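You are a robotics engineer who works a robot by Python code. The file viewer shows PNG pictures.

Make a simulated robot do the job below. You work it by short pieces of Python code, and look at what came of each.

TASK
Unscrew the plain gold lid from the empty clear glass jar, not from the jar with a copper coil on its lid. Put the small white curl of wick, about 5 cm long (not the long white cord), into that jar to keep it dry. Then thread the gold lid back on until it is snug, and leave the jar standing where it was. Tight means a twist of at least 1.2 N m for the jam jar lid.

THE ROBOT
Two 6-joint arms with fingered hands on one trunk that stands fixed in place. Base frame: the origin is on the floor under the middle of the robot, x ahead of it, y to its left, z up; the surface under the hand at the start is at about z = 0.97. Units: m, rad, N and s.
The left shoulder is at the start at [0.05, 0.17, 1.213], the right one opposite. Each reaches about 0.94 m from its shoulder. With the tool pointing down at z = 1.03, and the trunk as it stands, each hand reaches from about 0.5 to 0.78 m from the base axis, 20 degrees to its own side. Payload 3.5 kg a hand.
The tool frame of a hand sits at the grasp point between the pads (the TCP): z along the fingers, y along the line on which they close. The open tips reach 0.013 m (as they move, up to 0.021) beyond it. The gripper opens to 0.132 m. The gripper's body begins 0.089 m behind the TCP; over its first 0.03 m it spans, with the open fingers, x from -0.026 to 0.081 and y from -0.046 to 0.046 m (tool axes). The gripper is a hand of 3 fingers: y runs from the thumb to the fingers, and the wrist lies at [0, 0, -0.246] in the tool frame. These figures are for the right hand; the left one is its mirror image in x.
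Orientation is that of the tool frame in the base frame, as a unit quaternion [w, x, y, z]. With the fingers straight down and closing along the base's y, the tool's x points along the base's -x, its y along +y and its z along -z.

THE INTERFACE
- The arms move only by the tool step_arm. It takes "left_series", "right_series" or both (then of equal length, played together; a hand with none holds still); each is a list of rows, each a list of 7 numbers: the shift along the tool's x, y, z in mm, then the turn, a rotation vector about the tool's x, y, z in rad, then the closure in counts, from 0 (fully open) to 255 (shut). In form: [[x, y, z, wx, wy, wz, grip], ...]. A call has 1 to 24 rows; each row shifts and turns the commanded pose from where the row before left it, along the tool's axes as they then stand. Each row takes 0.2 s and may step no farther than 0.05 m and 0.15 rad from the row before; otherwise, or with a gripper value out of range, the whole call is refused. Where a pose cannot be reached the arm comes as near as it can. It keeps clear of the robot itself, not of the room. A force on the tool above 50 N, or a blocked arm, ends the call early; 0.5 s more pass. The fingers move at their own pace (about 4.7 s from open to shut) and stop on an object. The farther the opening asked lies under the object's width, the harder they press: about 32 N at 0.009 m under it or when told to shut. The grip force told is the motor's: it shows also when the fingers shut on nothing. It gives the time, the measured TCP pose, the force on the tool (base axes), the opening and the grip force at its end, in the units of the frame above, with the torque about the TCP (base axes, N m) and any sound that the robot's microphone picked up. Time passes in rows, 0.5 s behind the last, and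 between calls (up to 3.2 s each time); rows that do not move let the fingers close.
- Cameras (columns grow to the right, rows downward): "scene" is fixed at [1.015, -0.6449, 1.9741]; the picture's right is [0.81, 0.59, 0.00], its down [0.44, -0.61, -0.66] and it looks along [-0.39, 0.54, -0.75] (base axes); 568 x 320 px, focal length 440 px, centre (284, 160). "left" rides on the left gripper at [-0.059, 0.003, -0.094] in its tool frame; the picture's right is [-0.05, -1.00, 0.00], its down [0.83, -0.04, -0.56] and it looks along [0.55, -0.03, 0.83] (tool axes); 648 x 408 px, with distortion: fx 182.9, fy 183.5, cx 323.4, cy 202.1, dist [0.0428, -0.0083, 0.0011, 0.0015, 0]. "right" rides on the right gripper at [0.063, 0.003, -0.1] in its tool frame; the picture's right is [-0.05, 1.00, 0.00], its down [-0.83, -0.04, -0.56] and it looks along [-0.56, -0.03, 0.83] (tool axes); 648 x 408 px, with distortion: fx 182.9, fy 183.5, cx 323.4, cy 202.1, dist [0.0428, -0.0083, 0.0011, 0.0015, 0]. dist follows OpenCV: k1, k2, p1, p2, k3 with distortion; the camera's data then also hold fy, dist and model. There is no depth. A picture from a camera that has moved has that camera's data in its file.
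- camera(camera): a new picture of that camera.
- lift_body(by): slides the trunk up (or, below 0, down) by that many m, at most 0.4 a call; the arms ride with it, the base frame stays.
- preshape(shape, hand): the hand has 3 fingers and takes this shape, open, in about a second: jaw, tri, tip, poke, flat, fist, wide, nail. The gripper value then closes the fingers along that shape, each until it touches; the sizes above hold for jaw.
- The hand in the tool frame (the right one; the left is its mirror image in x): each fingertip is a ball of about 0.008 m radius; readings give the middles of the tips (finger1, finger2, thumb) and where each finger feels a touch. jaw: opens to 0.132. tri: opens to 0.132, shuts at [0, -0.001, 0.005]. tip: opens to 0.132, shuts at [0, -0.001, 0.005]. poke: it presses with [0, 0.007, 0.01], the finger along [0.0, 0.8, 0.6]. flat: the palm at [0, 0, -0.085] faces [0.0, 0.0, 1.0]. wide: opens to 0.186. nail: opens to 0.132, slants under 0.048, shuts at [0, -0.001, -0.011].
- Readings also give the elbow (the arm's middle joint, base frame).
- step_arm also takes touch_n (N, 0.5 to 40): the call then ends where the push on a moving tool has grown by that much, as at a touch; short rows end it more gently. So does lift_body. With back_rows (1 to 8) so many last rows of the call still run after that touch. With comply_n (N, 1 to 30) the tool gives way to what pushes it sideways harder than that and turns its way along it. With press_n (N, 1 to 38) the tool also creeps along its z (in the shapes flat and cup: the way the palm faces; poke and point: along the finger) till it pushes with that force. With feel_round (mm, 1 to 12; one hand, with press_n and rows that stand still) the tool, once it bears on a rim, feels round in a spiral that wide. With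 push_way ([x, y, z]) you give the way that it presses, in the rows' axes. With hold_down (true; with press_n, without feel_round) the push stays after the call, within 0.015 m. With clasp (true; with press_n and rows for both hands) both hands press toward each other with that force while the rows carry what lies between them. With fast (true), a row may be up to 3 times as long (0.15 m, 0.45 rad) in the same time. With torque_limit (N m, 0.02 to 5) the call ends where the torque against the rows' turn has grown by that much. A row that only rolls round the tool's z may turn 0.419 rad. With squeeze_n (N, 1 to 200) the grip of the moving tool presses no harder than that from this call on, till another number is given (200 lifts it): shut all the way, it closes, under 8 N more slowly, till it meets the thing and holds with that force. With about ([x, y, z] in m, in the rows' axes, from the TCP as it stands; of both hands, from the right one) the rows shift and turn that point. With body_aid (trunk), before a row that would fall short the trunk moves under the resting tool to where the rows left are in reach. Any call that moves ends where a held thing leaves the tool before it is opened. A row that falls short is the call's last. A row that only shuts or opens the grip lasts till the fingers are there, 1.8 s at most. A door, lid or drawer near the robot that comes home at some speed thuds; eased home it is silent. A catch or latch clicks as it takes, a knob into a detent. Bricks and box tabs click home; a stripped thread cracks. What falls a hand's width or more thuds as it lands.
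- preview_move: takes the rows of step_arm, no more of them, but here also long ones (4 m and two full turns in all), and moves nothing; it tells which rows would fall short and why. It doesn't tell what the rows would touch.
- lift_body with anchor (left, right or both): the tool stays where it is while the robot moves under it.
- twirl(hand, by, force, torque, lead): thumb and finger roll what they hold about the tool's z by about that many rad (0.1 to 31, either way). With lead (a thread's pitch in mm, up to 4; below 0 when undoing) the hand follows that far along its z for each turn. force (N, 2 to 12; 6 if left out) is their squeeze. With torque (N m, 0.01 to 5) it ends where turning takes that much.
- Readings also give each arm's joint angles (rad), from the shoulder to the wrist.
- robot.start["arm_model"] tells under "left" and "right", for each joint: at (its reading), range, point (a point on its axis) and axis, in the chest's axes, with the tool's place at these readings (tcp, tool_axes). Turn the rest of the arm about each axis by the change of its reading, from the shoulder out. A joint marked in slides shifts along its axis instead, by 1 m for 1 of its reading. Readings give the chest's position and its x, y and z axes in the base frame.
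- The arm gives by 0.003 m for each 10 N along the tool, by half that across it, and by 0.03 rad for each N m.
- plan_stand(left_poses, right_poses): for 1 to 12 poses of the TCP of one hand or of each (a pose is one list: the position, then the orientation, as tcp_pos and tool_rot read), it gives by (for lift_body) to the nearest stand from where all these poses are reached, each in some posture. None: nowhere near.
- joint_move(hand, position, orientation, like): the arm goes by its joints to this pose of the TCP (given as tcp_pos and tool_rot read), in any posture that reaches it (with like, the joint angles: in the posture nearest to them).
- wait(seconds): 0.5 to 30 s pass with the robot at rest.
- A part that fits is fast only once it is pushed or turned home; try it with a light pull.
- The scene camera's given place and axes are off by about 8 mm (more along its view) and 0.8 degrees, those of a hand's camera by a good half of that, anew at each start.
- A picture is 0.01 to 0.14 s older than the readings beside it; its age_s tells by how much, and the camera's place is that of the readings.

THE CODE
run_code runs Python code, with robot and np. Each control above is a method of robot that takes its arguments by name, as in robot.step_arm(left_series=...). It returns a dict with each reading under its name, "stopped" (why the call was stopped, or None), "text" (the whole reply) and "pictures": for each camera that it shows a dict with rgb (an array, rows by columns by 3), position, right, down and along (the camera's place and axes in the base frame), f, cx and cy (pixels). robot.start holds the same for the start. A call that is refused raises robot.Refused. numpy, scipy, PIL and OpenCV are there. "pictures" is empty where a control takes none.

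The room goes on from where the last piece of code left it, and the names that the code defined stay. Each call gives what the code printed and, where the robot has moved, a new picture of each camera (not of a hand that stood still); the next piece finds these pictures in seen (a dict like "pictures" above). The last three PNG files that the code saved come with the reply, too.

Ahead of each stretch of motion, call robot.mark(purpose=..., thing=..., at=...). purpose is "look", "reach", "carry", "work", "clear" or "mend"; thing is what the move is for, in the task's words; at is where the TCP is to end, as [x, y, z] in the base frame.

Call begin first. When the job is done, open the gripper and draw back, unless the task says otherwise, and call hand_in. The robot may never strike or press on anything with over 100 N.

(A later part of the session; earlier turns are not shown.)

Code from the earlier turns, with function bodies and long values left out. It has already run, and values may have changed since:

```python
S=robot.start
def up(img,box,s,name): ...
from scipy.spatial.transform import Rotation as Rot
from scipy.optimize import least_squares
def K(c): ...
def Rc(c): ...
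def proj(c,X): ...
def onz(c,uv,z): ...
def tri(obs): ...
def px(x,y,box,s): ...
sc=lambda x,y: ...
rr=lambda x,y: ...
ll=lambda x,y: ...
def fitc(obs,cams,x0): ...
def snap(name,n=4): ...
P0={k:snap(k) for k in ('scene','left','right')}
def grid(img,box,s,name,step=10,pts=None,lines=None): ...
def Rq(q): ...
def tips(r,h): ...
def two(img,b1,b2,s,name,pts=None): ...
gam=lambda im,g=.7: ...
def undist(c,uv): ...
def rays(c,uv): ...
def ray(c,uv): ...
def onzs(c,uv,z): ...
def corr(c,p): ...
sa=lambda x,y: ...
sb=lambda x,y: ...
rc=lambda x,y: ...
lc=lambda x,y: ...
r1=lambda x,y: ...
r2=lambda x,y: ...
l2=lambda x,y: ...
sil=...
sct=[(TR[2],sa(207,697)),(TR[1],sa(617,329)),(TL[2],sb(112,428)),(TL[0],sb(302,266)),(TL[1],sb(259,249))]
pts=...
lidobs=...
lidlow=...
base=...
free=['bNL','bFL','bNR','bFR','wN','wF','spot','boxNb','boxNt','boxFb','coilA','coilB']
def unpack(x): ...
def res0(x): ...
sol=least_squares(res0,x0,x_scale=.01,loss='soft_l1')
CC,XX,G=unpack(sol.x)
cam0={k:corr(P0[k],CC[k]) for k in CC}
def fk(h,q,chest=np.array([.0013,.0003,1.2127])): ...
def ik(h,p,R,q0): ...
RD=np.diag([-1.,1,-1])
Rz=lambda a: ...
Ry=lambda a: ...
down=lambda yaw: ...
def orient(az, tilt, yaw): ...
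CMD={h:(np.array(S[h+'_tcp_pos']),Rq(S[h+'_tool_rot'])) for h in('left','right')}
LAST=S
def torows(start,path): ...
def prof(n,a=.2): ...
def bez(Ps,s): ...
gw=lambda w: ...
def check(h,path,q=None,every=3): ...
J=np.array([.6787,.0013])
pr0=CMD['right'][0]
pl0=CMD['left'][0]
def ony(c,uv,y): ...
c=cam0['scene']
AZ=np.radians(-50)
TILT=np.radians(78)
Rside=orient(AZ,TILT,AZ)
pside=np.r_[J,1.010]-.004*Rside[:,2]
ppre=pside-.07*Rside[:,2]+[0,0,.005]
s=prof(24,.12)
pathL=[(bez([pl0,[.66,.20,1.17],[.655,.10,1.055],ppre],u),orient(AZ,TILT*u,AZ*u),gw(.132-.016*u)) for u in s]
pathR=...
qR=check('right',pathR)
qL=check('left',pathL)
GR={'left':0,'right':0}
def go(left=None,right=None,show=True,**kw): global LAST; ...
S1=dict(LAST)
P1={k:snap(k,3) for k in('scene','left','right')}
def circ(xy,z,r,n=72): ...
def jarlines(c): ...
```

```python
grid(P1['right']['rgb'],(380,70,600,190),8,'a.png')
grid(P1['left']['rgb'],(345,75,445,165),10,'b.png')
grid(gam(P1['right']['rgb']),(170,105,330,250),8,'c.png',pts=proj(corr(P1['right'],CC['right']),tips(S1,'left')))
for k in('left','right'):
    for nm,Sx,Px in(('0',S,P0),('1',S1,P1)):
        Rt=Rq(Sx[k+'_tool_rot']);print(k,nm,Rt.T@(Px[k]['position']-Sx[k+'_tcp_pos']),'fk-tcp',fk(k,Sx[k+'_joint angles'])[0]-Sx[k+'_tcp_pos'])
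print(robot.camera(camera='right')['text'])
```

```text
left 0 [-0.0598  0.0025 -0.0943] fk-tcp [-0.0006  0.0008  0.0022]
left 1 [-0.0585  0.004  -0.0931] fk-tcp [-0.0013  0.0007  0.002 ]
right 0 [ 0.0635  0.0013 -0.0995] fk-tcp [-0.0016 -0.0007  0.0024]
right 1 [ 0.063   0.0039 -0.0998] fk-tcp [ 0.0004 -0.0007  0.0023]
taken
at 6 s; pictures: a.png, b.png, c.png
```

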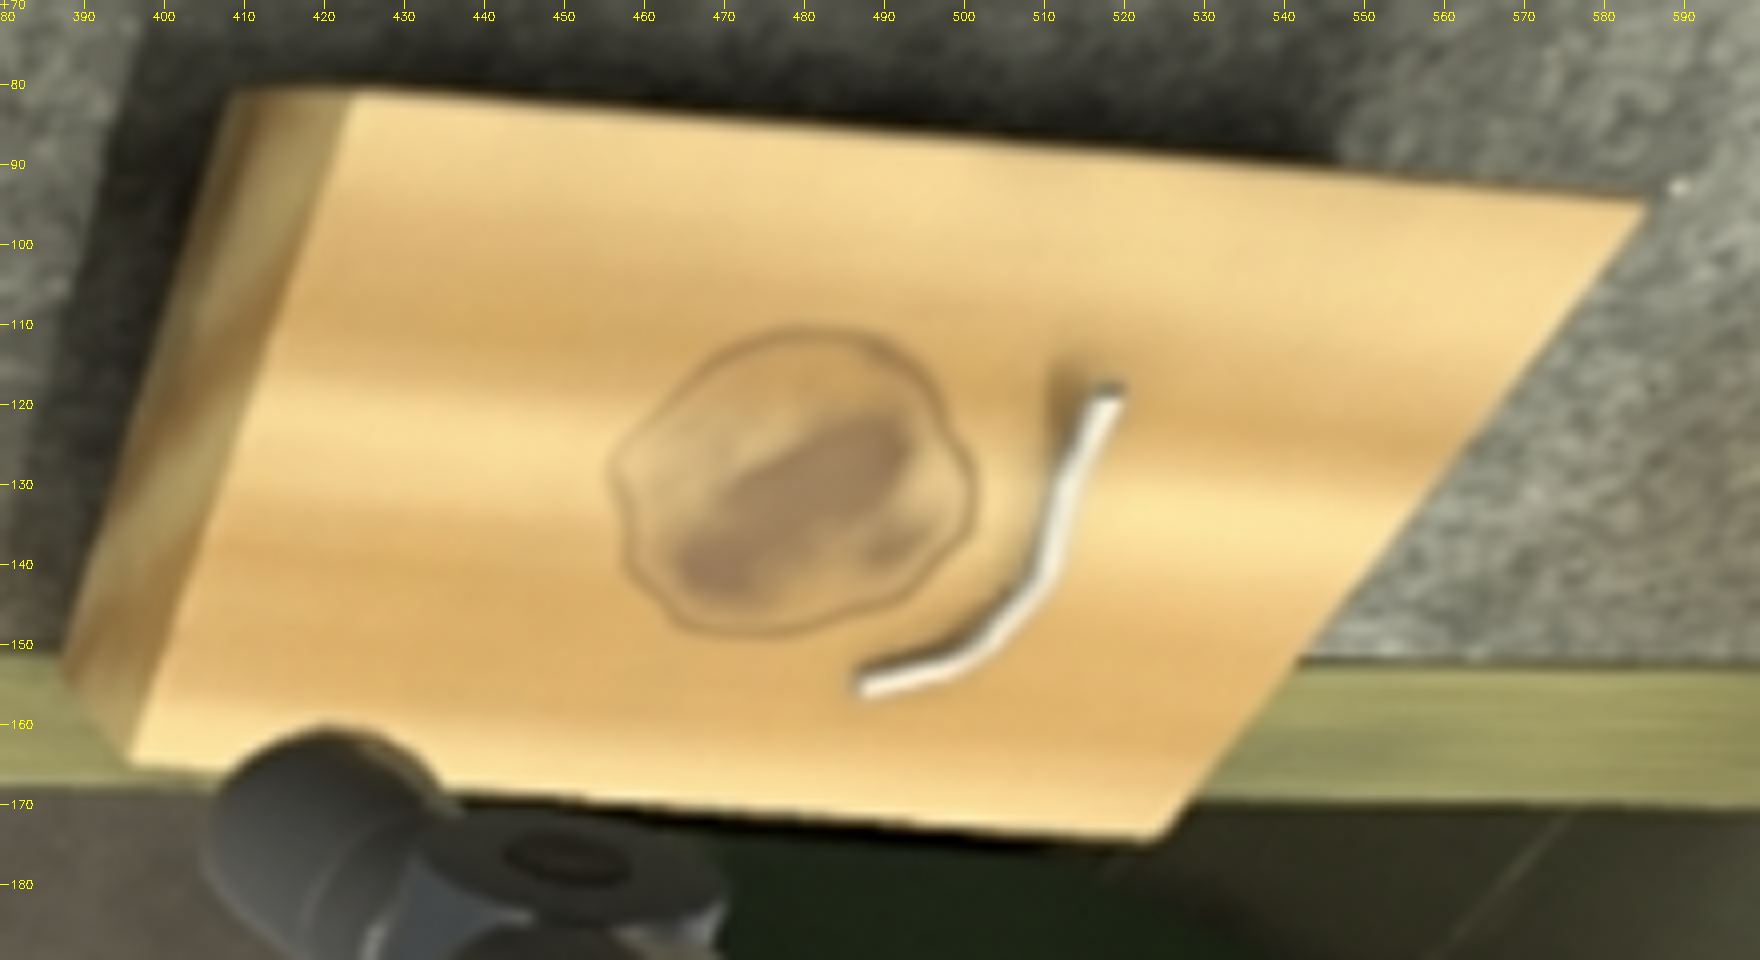

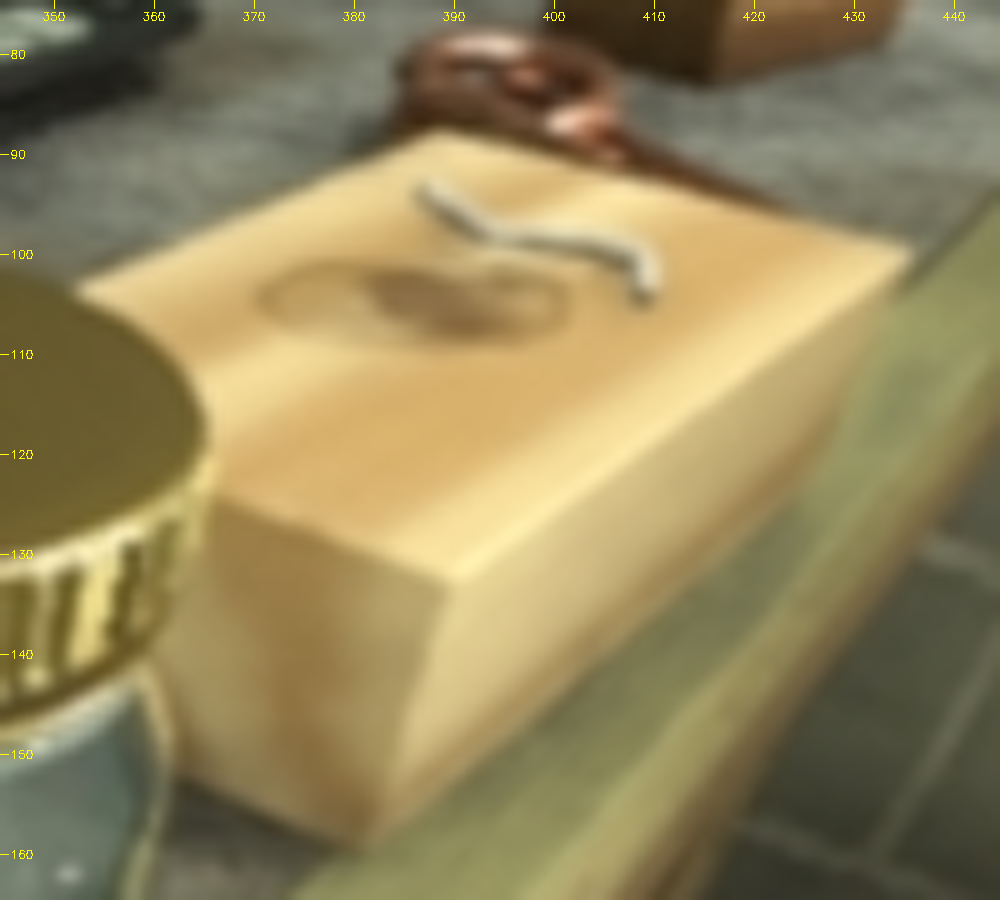

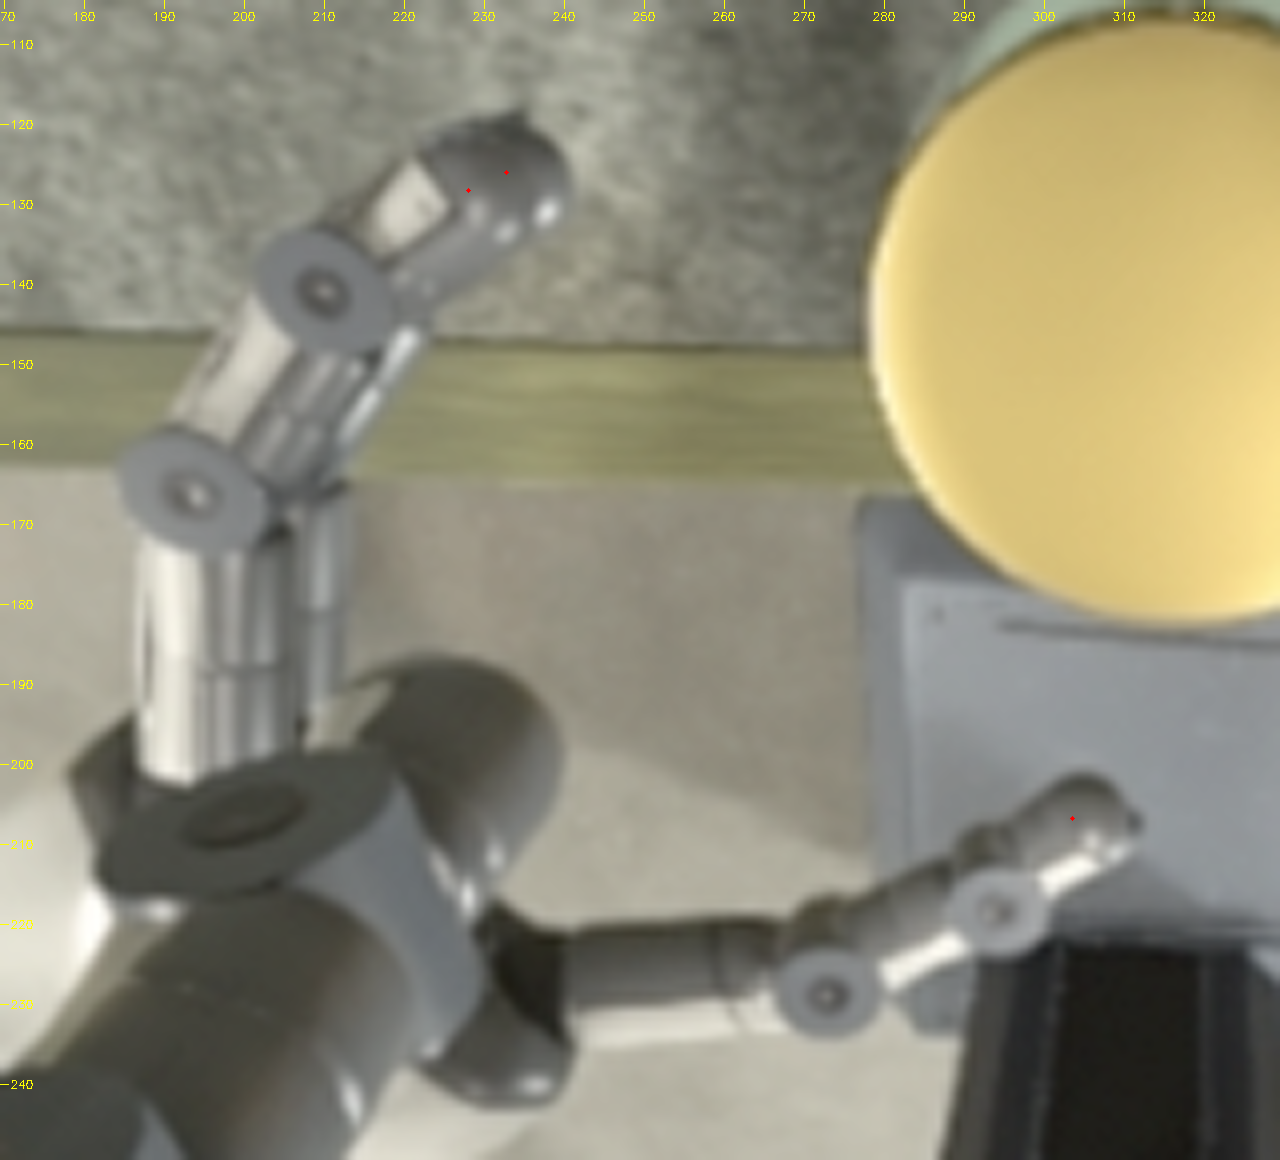

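```python
ra=lambda x,y:px(x,y,(380,70),8);lb=lambda x,y:px(x,y,(345,75),10);la=lambda x,y:px(x,y,(240,70),8);rb=lambda x,y:px(x,y,(240,80),8);rcc=lambda x,y:px(x,y,(170,105),8)
V={'scene':('scene',P0['scene']),'left':('left',P0['left']),'right':('right',P0['right']),'l1':('left',P1['left']),'r1':('right',P1['right'])}
for n,k,uv in[('bNL','r1',ra(127,765)),('bFL','r1',ra(355,90)),('bFR','r1',ra(1652,203)),('bNR','r1',ra(1162,842)),('bFLb','r1',ra(228,90)),('bNLb','r1',ra(58,668)),('spot','r1',ra(893,545)),('wN','r1',ra(868,684)),('wF','r1',ra(1108,398)),
 ('bNL','l1',lb(455,582)),('bNLb','l1',lb(365,853)),('bFR','l1',lb(438,127)),('bNR','l1',lb(918,250)),('wN','l1',lb(643,294)),('wF','l1',lb(428,193))]:
    pts[n].append((k,uv))
lidobs['l1']=[la(*p) for p in[(267,355),(330,279),(450,235),(610,217),(780,232),(900,267),(980,325),(1006,385)]]
lidobs['r1']=[rb(*p) for p in[(307,510),(330,620),(400,735),(500,806),(610,828),(730,808),(830,737),(895,630),(914,520)]]
lidlow['l1']=[la(*p) for p in[(310,545),(400,605),(520,642),(660,657),(800,641),(900,602),(970,555)]]
lidlow['r1']=[rb(*p) for p in[(610,203),(720,223),(500,222),(810,283)]]
base['l1']=[la(*p) for p in[(342,970),(400,1075),(500,1126),(625,1143),(750,1124),(850,1062),(900,975)]]
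base['r1']=[rb(*p) for p in[(615,135),(720,162),(500,168)]]
sil.append(('r1',tips(S1,'left')[2],1,[rcc(*p) for p in[(1050,785),(1082,771),(1118,787),(1128,845)]]))
def build():
    global views,nb
    views=[k for k in V if k!='scene'];nb=18+3*len(free)+10
def cams(x):
    C,X,g=unpack(x);cam={'scene':corr(P0['scene'],C['scene'])}
    for i,k in enumerate(views):cam[k]=corr(V[k][1],C[V[k][0]]+x[nb+6*i:nb+6*i+6])
    return cam
def res1(x):
    C,X,(rf,rt,zt,zb,jx,jy,zl,rl,hl,rj)=unpack(x);cam=cams(x);o=[]
    o+=list(C['scene'][:3]/.012)+list(C['scene'][3:]/[.007,.007,.014])
    for k in('left','right'):o+=list(C[k][:3]/.007)+list(C[k][3:]/[.004,.004,.009])
    o+=list((x[nb:].reshape(-1,6)/[.0012,.0012,.0012,.0006,.0006,.0006]).ravel())
    for k,T,th,uv in sil:
        o+=list((np.linalg.norm(np.cross(rays(cam[k],uv),T-cam[k]['position']),axis=1)-(rt if th else rf))/(.0015 if k=='r1' else .001))
    for T,uv in sct:o+=list((proj(cam['scene'],T)[0]-uv)/.7)
    X=dict(X)
    for a in('bFR','bNL','bFL'):X[a+'b']=np.r_[X[a][:2],zt]
    for n,ob in pts.items():
        for k,uv in ob:o+=list((proj(cam[k],X[n])[0]-uv)/(.5 if n[:4]!='coil' and n[0]!='w' else 1))
    o+=[(X[n][2]-zb)/.0003 for n in('bNL','bFL','bNR','bFR','spot')]+[(X[n][2]-zt)/.0005 for n in('boxNb','boxFb')]
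    o+=list((X['boxNb']-X['boxNt'])[:2]/.0005)+[(rf-.008)/.0005,(rt-.009)/.0007,(zt-.97)/.004]
    for ob,z,r,s in((lidobs,zl-.0007,rl-.0003,.0008),(lidlow,zl-hl,rl,.0008),(base,zt+.002,rj,.0015)):
        for k,uv in ob.items():o+=list((np.linalg.norm(onzs(cam[k],uv,z)[:,:2]-[jx,jy],axis=1)-r)/s)
    return np.array(o)
build()
sol=least_squares(res1,np.r_[sol.x[:nb],np.zeros(6*len(views))],x_scale=.01,loss='soft_l1',max_nfev=30)
CC,XX,G=unpack(sol.x);cam=cams(sol.x)
print(np.sqrt(np.mean(sol.fun**2)),np.abs(sol.fun).max());print(CC);print(XX);print('rf,rt,zt,zb,jx,jy,zl,rl,hl,rj',G);print(sol.x[nb:].reshape(-1,6))
print(np.sqrt(np.diag(np.linalg.inv(sol.jac.T@sol.jac)))[nb-10:nb])
Jold=J.copy();J=G[4:6].copy()
# jar profile from the silhouette
for p in[(310,560),(293,610),(297,690),(320,840),(955,590),(980,645),(965,740),(935,860)]:
    o,d=ray(cam['l1'],la(*p));t=((J-o[:2])@d[:2])/(d[:2]@d[:2]);X=o+t*d;print('profile z,r',X[2].round(4),np.linalg.norm(X[:2]-J).round(4))
grid(P1['left']['rgb'],(240,70,410,220),6,'a.png',lines=jarlines(cam['l1']))
grid(P1['right']['rgb'],(240,80,410,220),6,'b.png',lines=jarlines(cam['r1']))
```

```text
0.711380720416653 3.6988160041291973
{'scene': array([ 0.0041, -0.0089,  0.0025, -0.0031,  0.0052,  0.0129]), 'left': array([ 0.0088,  0.0012,  0.0013,  0.0067,  0.0023, -0.0183]), 'right': array([ 0.0059, -0.005 , -0.0038,  0.0028, -0.0007, -0.002 ])}
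{'bNL': array([ 0.6521, -0.1099,  1.0149]), 'bFL': array([ 0.7462, -0.1096,  1.0148]), 'bNR': array([ 0.6519, -0.2893,  1.0149]), 'bFR': array([ 0.7468, -0.2882,  1.0149]), 'wN': array([ 0.6751, -0.2214,  1.0172]), 'wF': array([ 0.7191, -0.225 ,  1.0227]), 'spot': array([ 0.696 , -0.2151,  1.015 ]), 'boxNb': array([0.6449, 0.3998, 0.9732]), 'boxNt': array([0.645 , 0.3998, 1.1354]), 'boxFb': array([0.8501, 0.4021, 0.9732]), 'coilA': array([1.073 , 0.3559, 1.0646]), 'coilB': array([1.1225, 0.3732, 1.0645])}
rf,rt,zt,zb,jx,jy,zl,rl,hl,rj [0.0082 0.0085 0.9733 1.0149 0.6789 0.0002 1.0606 0.0398 0.0144 0.0416]
[[-0.0001  0.0005  0.0006 -0.0005  0.0001  0.0001]
 [ 0.0004 -0.0005 -0.0002  0.0009  0.0003 -0.0003]
 [ 0.0002 -0.0004 -0.0006  0.0007 -0.     -0.0001]
 [-0.0002  0.0004  0.0001 -0.0007 -0.0003  0.0003]]
[0.0004 0.0005 0.001  0.0009 0.0005 0.0005 0.0008 0.0002 0.0005 0.0004]
profile z,r 1.0378 0.0382
profile z,r 1.0321 0.0409
profile z,r 1.0218 0.0419
profile z,r 0.9991 0.042
profile z,r 1.0377 0.0382
profile z,r 1.032 0.0424
profile z,r 1.0191 0.0432
profile z,r 1.0001 0.0429
at 6 s; pictures: a.png, b.png
```

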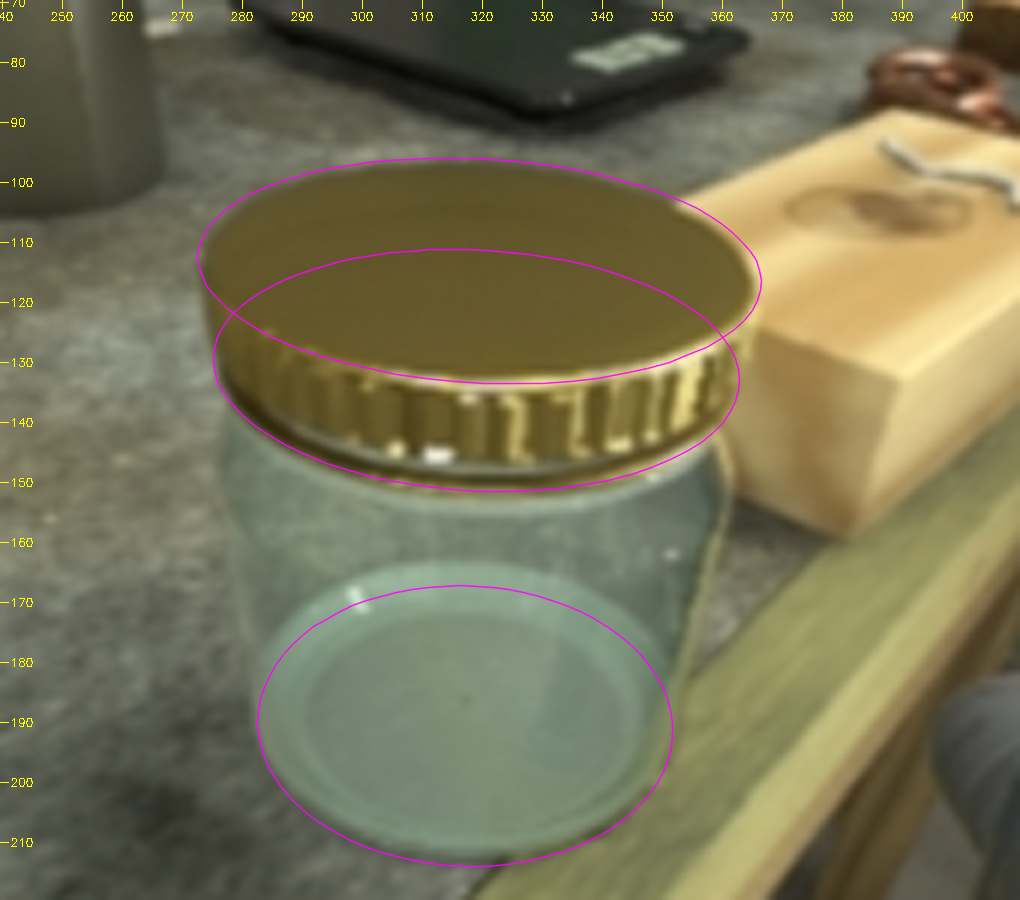

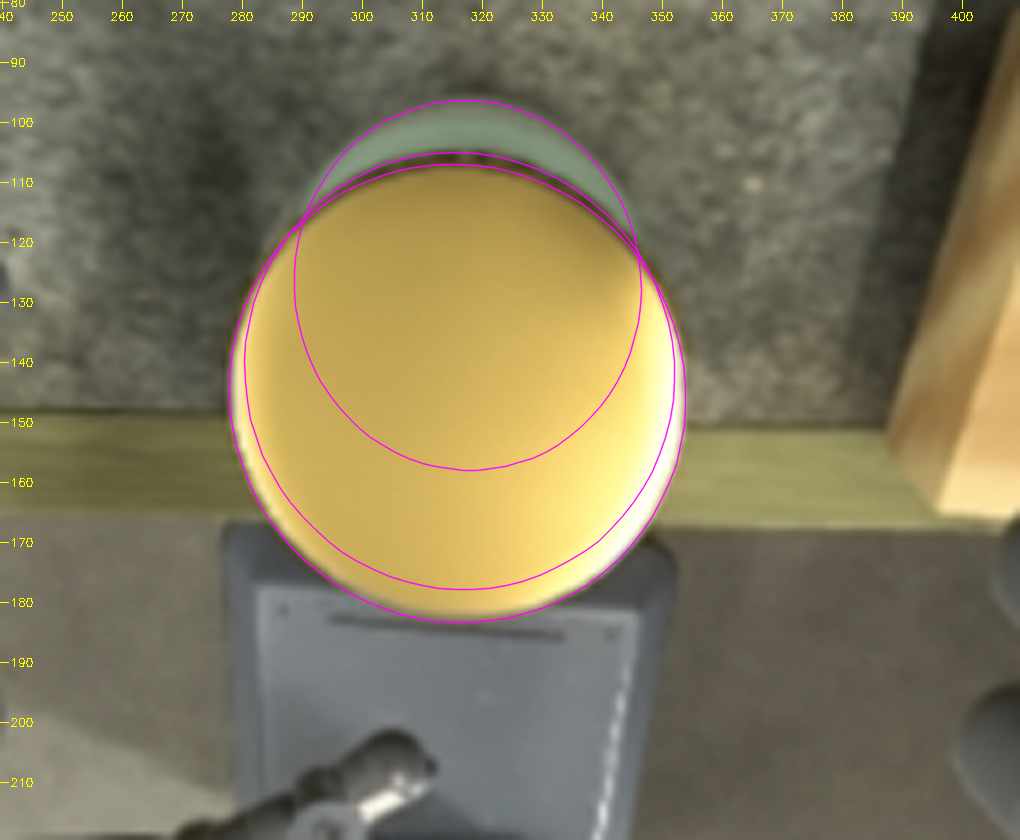

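```python
CMD['left']=(np.array([.6322,.0568,1.0329]),CMD['left'][1]);CMD['right']=(np.array([.6774,-.0044,1.1514]),CMD['right'][1])
pside=np.r_[J,1.008]-.001*Rside[:,2]
YAW0=-3.95;plid=np.r_[J,1.0590]
s=prof(12,.3);a=CMD['left'][0];b=CMD['right'][0]
pathL=[(bez([a,pside-.03*Rside[:,2],pside],u),Rside,gw(.116-.014*u*u)) for u in s]
pathR=[(bez([b,plid+[0,0,.05],plid],u),down(-3.0+(YAW0+3.0)*u),gw(.108-.010*u)) for u in s]
r=go(pathL,pathR)
S2=dict(LAST);P2={k:snap(k,3) for k in('left','right')}
cl=corr(P2['left'],CC['left']);cr=corr(P2['right'],CC['right'])
grid(P2['left']['rgb'],(190,30,460,250),5,'a.png',lines=jarlines(cl),pts=proj(cl,tips(S2,'right')))
grid(P2['right']['rgb'],(220,120,430,290),6,'b.png',lines=jarlines(cr)[:1])
```

```text
time: 8.8
left_tcp_pos: [0.6792, 0.0011, 1.0069]
left_tool_rot: [0.57, 0.329, 0.705, -0.265]
left_contact_force: [-0.3, 0.4, -0.2]
left_wrist_torque: [0.0, 0.01, 0.03]
left_gripper_width: 0.1017
left_gripper_force: 0.1
left_shape: jaw
left_fingertips: [[-0.0114, 0.0588, 0.0049], [0.012, 0.0593, 0.0051], [-0.0001, -0.0609, 0.0059]]
left_joint angles: [0.031, 1.258, 0.0, 0.077, 1.555, -0.874, -0.236]
left_elbow: [0.427, 0.1839, 1.0906]
right_tcp_pos: [0.6802, -0.0018, 1.0598]
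right_tool_rot: [0.002, 0.919, -0.394, 0.001]
right_contact_force: [-0.1, -0.2, 0.3]
right_wrist_torque: [0.01, 0.02, -0.01]
right_gripper_width: 0.0978
right_gripper_force: 0.0
right_shape: jaw
right_fingertips: [[0.0124, 0.057, 0.005], [-0.0123, 0.0571, 0.0051], [0.0003, -0.0574, 0.0037]]
right_joint angles: [-0.264, 1.714, 0.0, 0.237, -0.005, -1.712, 2.644]
right_elbow: [0.584, -0.0273, 1.2948]
left joints allow a turn about the tool's z of: [2.793, -3.142]
right joints allow a turn about the tool's z of: [0.349, -5.585]
trunk travel left (down, up): [-0.698, 0.012]
chest position: [0.0013, 0.0006, 1.2127]
chest axes: [[1.0, 0.0, -0.001], [0.0, 1.0, -0.0002], [0.001, 0.0002, 1.0]]
left err mm [ 1.   0.2 -1.3] rad [0.003 0.    0.001]
right err mm [ 1.3 -2.   0.8] rad [-0.004 -0.    -0.002]
at 9 s; pictures: scene, right, left, a.png, b.png
```

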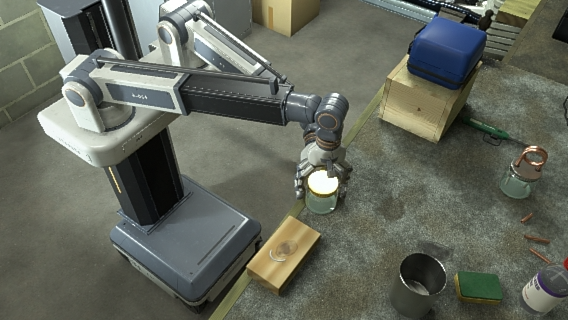

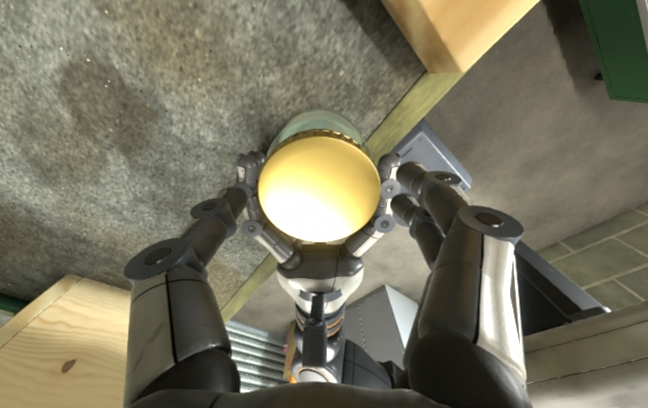

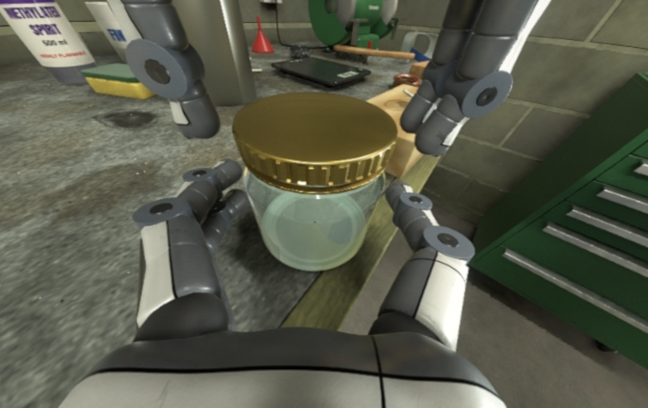

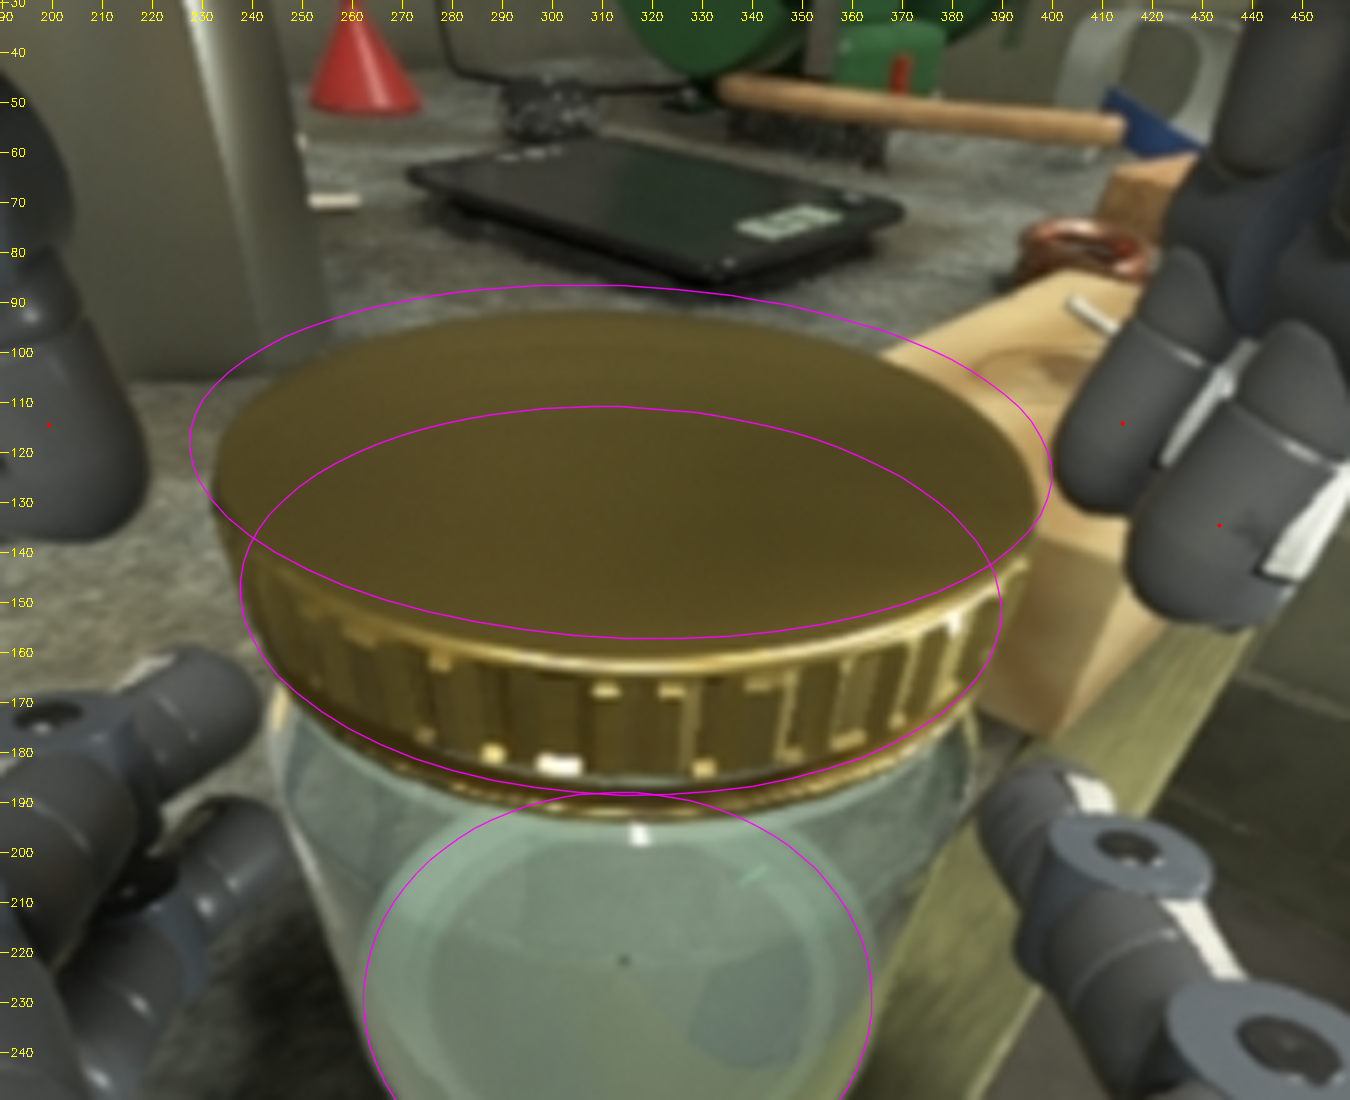

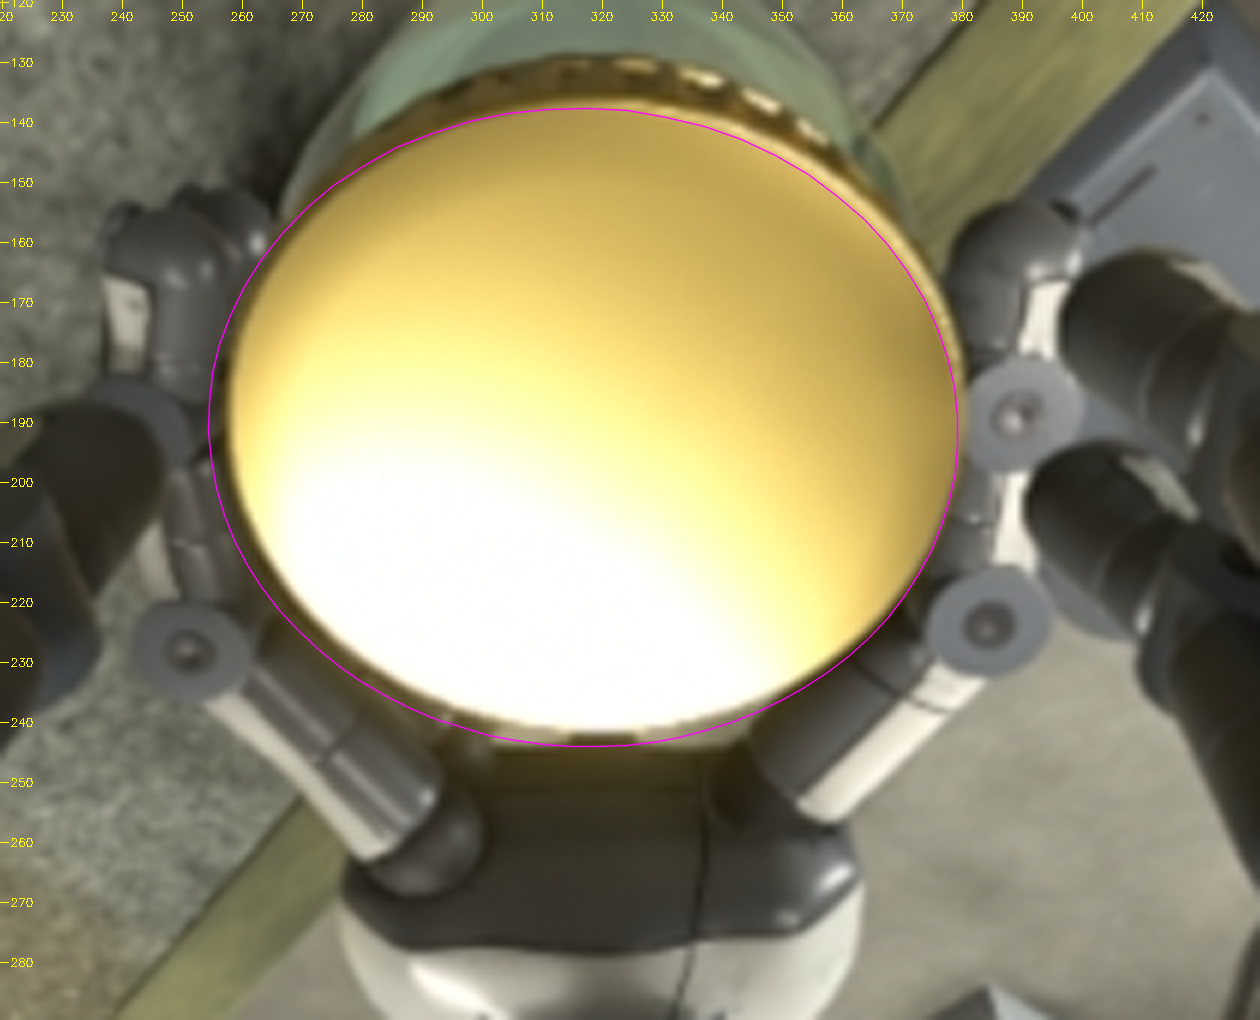

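```python
l3=lambda x,y:px(x,y,(190,30),5);r3=lambda x,y:px(x,y,(220,120),6)
V['l2']=('left',P2['left']);V['r2']=('right',P2['right'])
lidobs['l2']=[l3(*p) for p in[(211,490),(235,425),(320,363),(450,322),(600,310),(760,325),(880,357),(980,412),(1036,490)]]
lidlow['l2']=[l3(*p) for p in[(290,685),(380,762),(500,810),(620,824),(760,811),(880,772),(960,715)]]
lidobs['r2']=[r3(*p) for p in[(228,420),(260,555),(350,670),(470,730),(600,747),(730,728),(850,655),(935,545),(968,420)]]
lidlow['r2']=[r3(*p) for p in[(605,53),(470,80),(740,80),(370,142),(850,155)]]
xs=sol.x.copy();build()
sol=least_squares(res1,np.r_[xs,np.zeros(12)],x_scale=.01,loss='soft_l1',max_nfev=30)
CC,XX,G=unpack(sol.x);cam=cams(sol.x)
print(np.sqrt(np.mean(sol.fun**2)),np.abs(sol.fun).max());print(CC);print('rf,rt,zt,zb,jx,jy,zl,rl,hl,rj',G);print(sol.x[nb:].reshape(-1,6))
J=G[4:6].copy()
for k in('left','right'):
    Rt=Rq(S2[k+'_tool_rot']);print(k,Rt.T@(P2[k]['position']-S2[k+'_tcp_pos']),'fk',fk(k,S2[k+'_joint angles'])[0])
def ball(c,T,r):
    d=T-c['position'];d/=np.linalg.norm(d);u=np.cross(d,[0.1,0.2,1]);u/=np.linalg.norm(u);v=np.cross(d,u);t=np.linspace(0,2*np.pi,40)[:,None]
    return proj(c,T+r*(np.cos(t)*u+np.sin(t)*v))
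T2=tips(S2,'right')
grid(gam(P2['left']['rgb']),(160,70,470,210),5,'a.png',lines=jarlines(cam['l2'])[:2]+[ball(cam['l2'],T,r) for T,r in zip(T2,(.008,.008,.009))])
grid(gam(P2['right']['rgb'],.6),(200,120,450,260),6,'b.png',lines=jarlines(cam['r2'])[:1]+[ball(cam['r2'],T,r) for T,r in zip(T2,(.008,.008,.009))])
```

```text
0.7389917005958094 3.8223564148022904
{'scene': array([ 0.0036, -0.0087,  0.0019, -0.003 ,  0.0057,  0.0132]), 'left': array([ 0.0114,  0.0022,  0.0014,  0.0068,  0.0016, -0.0191]), 'right': array([ 0.0031, -0.0062, -0.0043,  0.0021, -0.0003, -0.0006])}
rf,rt,zt,zb,jx,jy,zl,rl,hl,rj [0.0083 0.0086 0.9729 1.0146 0.6786 0.     1.0606 0.0397 0.0146 0.0416]
[[ 0.      0.0005  0.0006 -0.0002  0.0002  0.0004]
 [ 0.0003 -0.0005 -0.0001  0.0014  0.0002 -0.0009]
 [ 0.0002 -0.0006 -0.0005  0.0009  0.0005  0.    ]
 [-0.0001  0.0002  0.     -0.0003 -0.0002  0.0002]
 [-0.0001  0.0002 -0.     -0.0002 -0.0012 -0.0006]
 [-0.0001  0.0001 -0.     -0.0003 -0.0001  0.0004]]
left [-0.0583  0.0022 -0.0937] fk [0.6781 0.0007 1.0099]
right [ 0.0617  0.0038 -0.099 ] fk [ 0.6786 -0.0011  1.0616]
at 9 s; pictures: a.png, b.png
```

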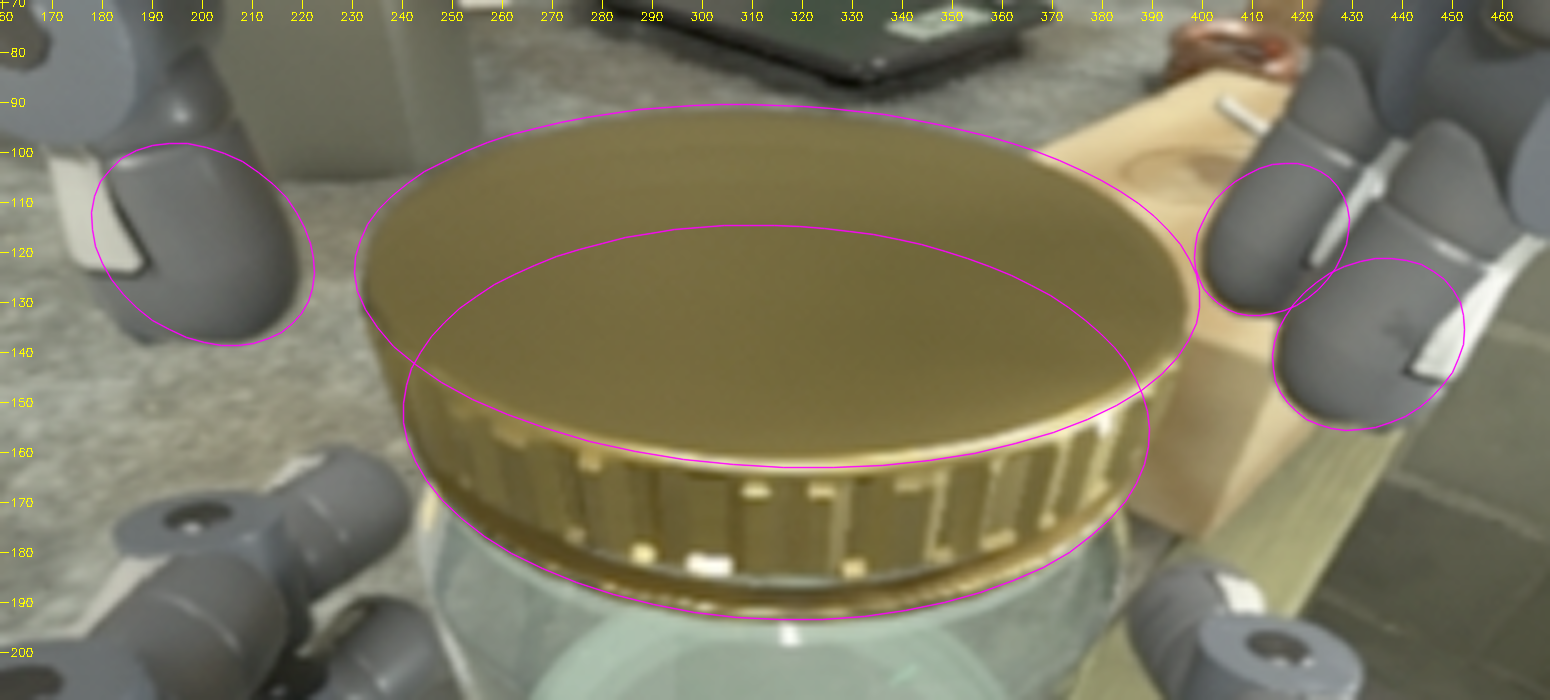

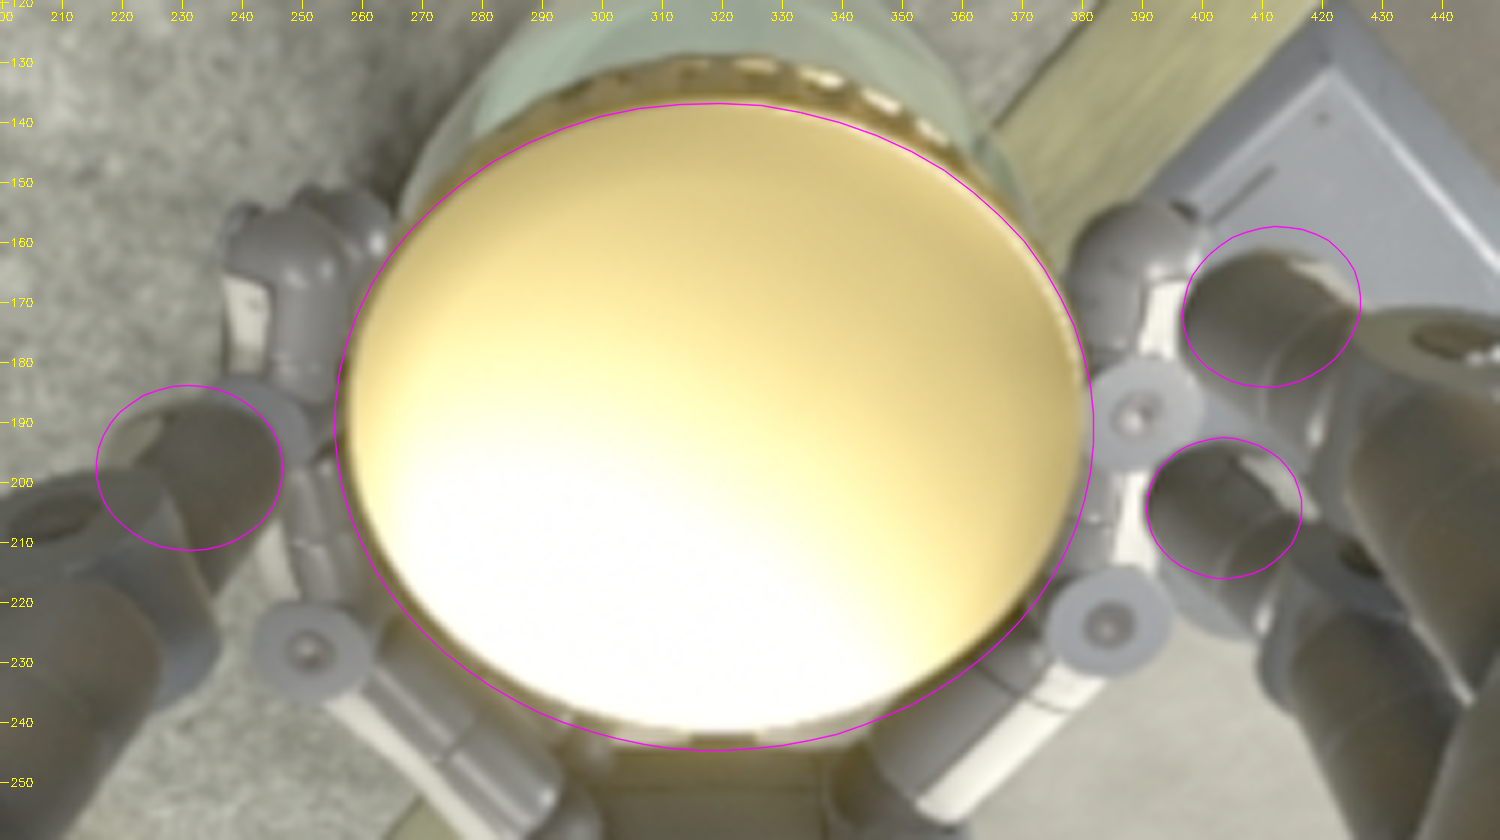

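```python
CMD['right']=(np.array([.6794,-.0012,1.0594]),CMD['right'][1])
plid=np.r_[J,1.0582]
r=go([(pside,Rside,255)]*4,[(plid,down(YAW0),GR['right'])]+[(plid,down(YAW0),255)]*3)
S3=dict(LAST);P3={k:snap(k,3) for k in('left','right')}
grid(gam(P3['left']['rgb']),(160,60,470,280),5,'a.png')
grid(gam(P3['right']['rgb'],.6),(200,100,450,260),6,'b.png')
```

```text
time: 11.1
left_tcp_pos: [0.6794, 0.0007, 1.0073]
left_tool_rot: [0.57, 0.329, 0.705, -0.264]
left_contact_force: [-0.6, -0.9, -0.1]
left_mean force: [-0.26, -0.13, -0.24]
left_wrist_torque: [0.06, -0.02, -0.01]
left_gripper_width: 0.0757
left_gripper_force: 32.3
left_shape: jaw
left_fingertips: [[-0.0123, 0.0466, 0.0052], [0.012, 0.0446, 0.0053], [0.0002, -0.0471, 0.004]]
left_touch: [[-0.0126, 0.0401, 0.0051], [0.0112, 0.0405, 0.0061], [-0.0003, -0.0423, 0.0021]]
left_joint angles: [0.031, 1.258, 0.0, 0.077, 1.555, -0.874, -0.236]
left_elbow: [0.4256, 0.182, 1.0913]
right_tcp_pos: [0.6793, 0.0005, 1.0589]
right_tool_rot: [0.001, 0.919, -0.394, -0.001]
right_contact_force: [-0.2, 0.1, -0.3]
right_mean force: [0.21, 0.03, 0.3]
right_wrist_torque: [-0.03, 0.02, -0.04]
right_gripper_width: 0.0702
right_gripper_force: 32.1
right_shape: jaw
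right_fingertips: [[0.0115, 0.0442, 0.0048], [-0.0113, 0.0437, 0.0051], [-0.0002, -0.0433, 0.0038]]
right_touch: [[0.01, 0.039, 0.0044], [-0.0108, 0.0392, 0.0048], [-0.0006, -0.0389, 0.0044]]
right_joint angles: [-0.265, 1.712, 0.0, 0.237, -0.002, -1.712, 2.646]
right_elbow: [0.5836, -0.0267, 1.2947]
left joints allow a turn about the tool's z of: [2.793, -3.142]
right joints allow a turn about the tool's z of: [0.349, -5.585]
trunk travel left (down, up): [-0.698, 0.012]
chest position: [0.0013, 0.0005, 1.2127]
chest axes: [[1.0, 0.0, -0.0011], [0.0, 1.0, -0.0002], [0.0011, 0.0002, 1.0]]
left err mm [ 1.2 -0.2 -0.9] rad [ 0.004 -0.     0.002]
right err mm [0.7 0.5 0.7] rad [-0.001  0.003 -0.002]
at 11 s; pictures: scene, right, left, a.png, b.png
```

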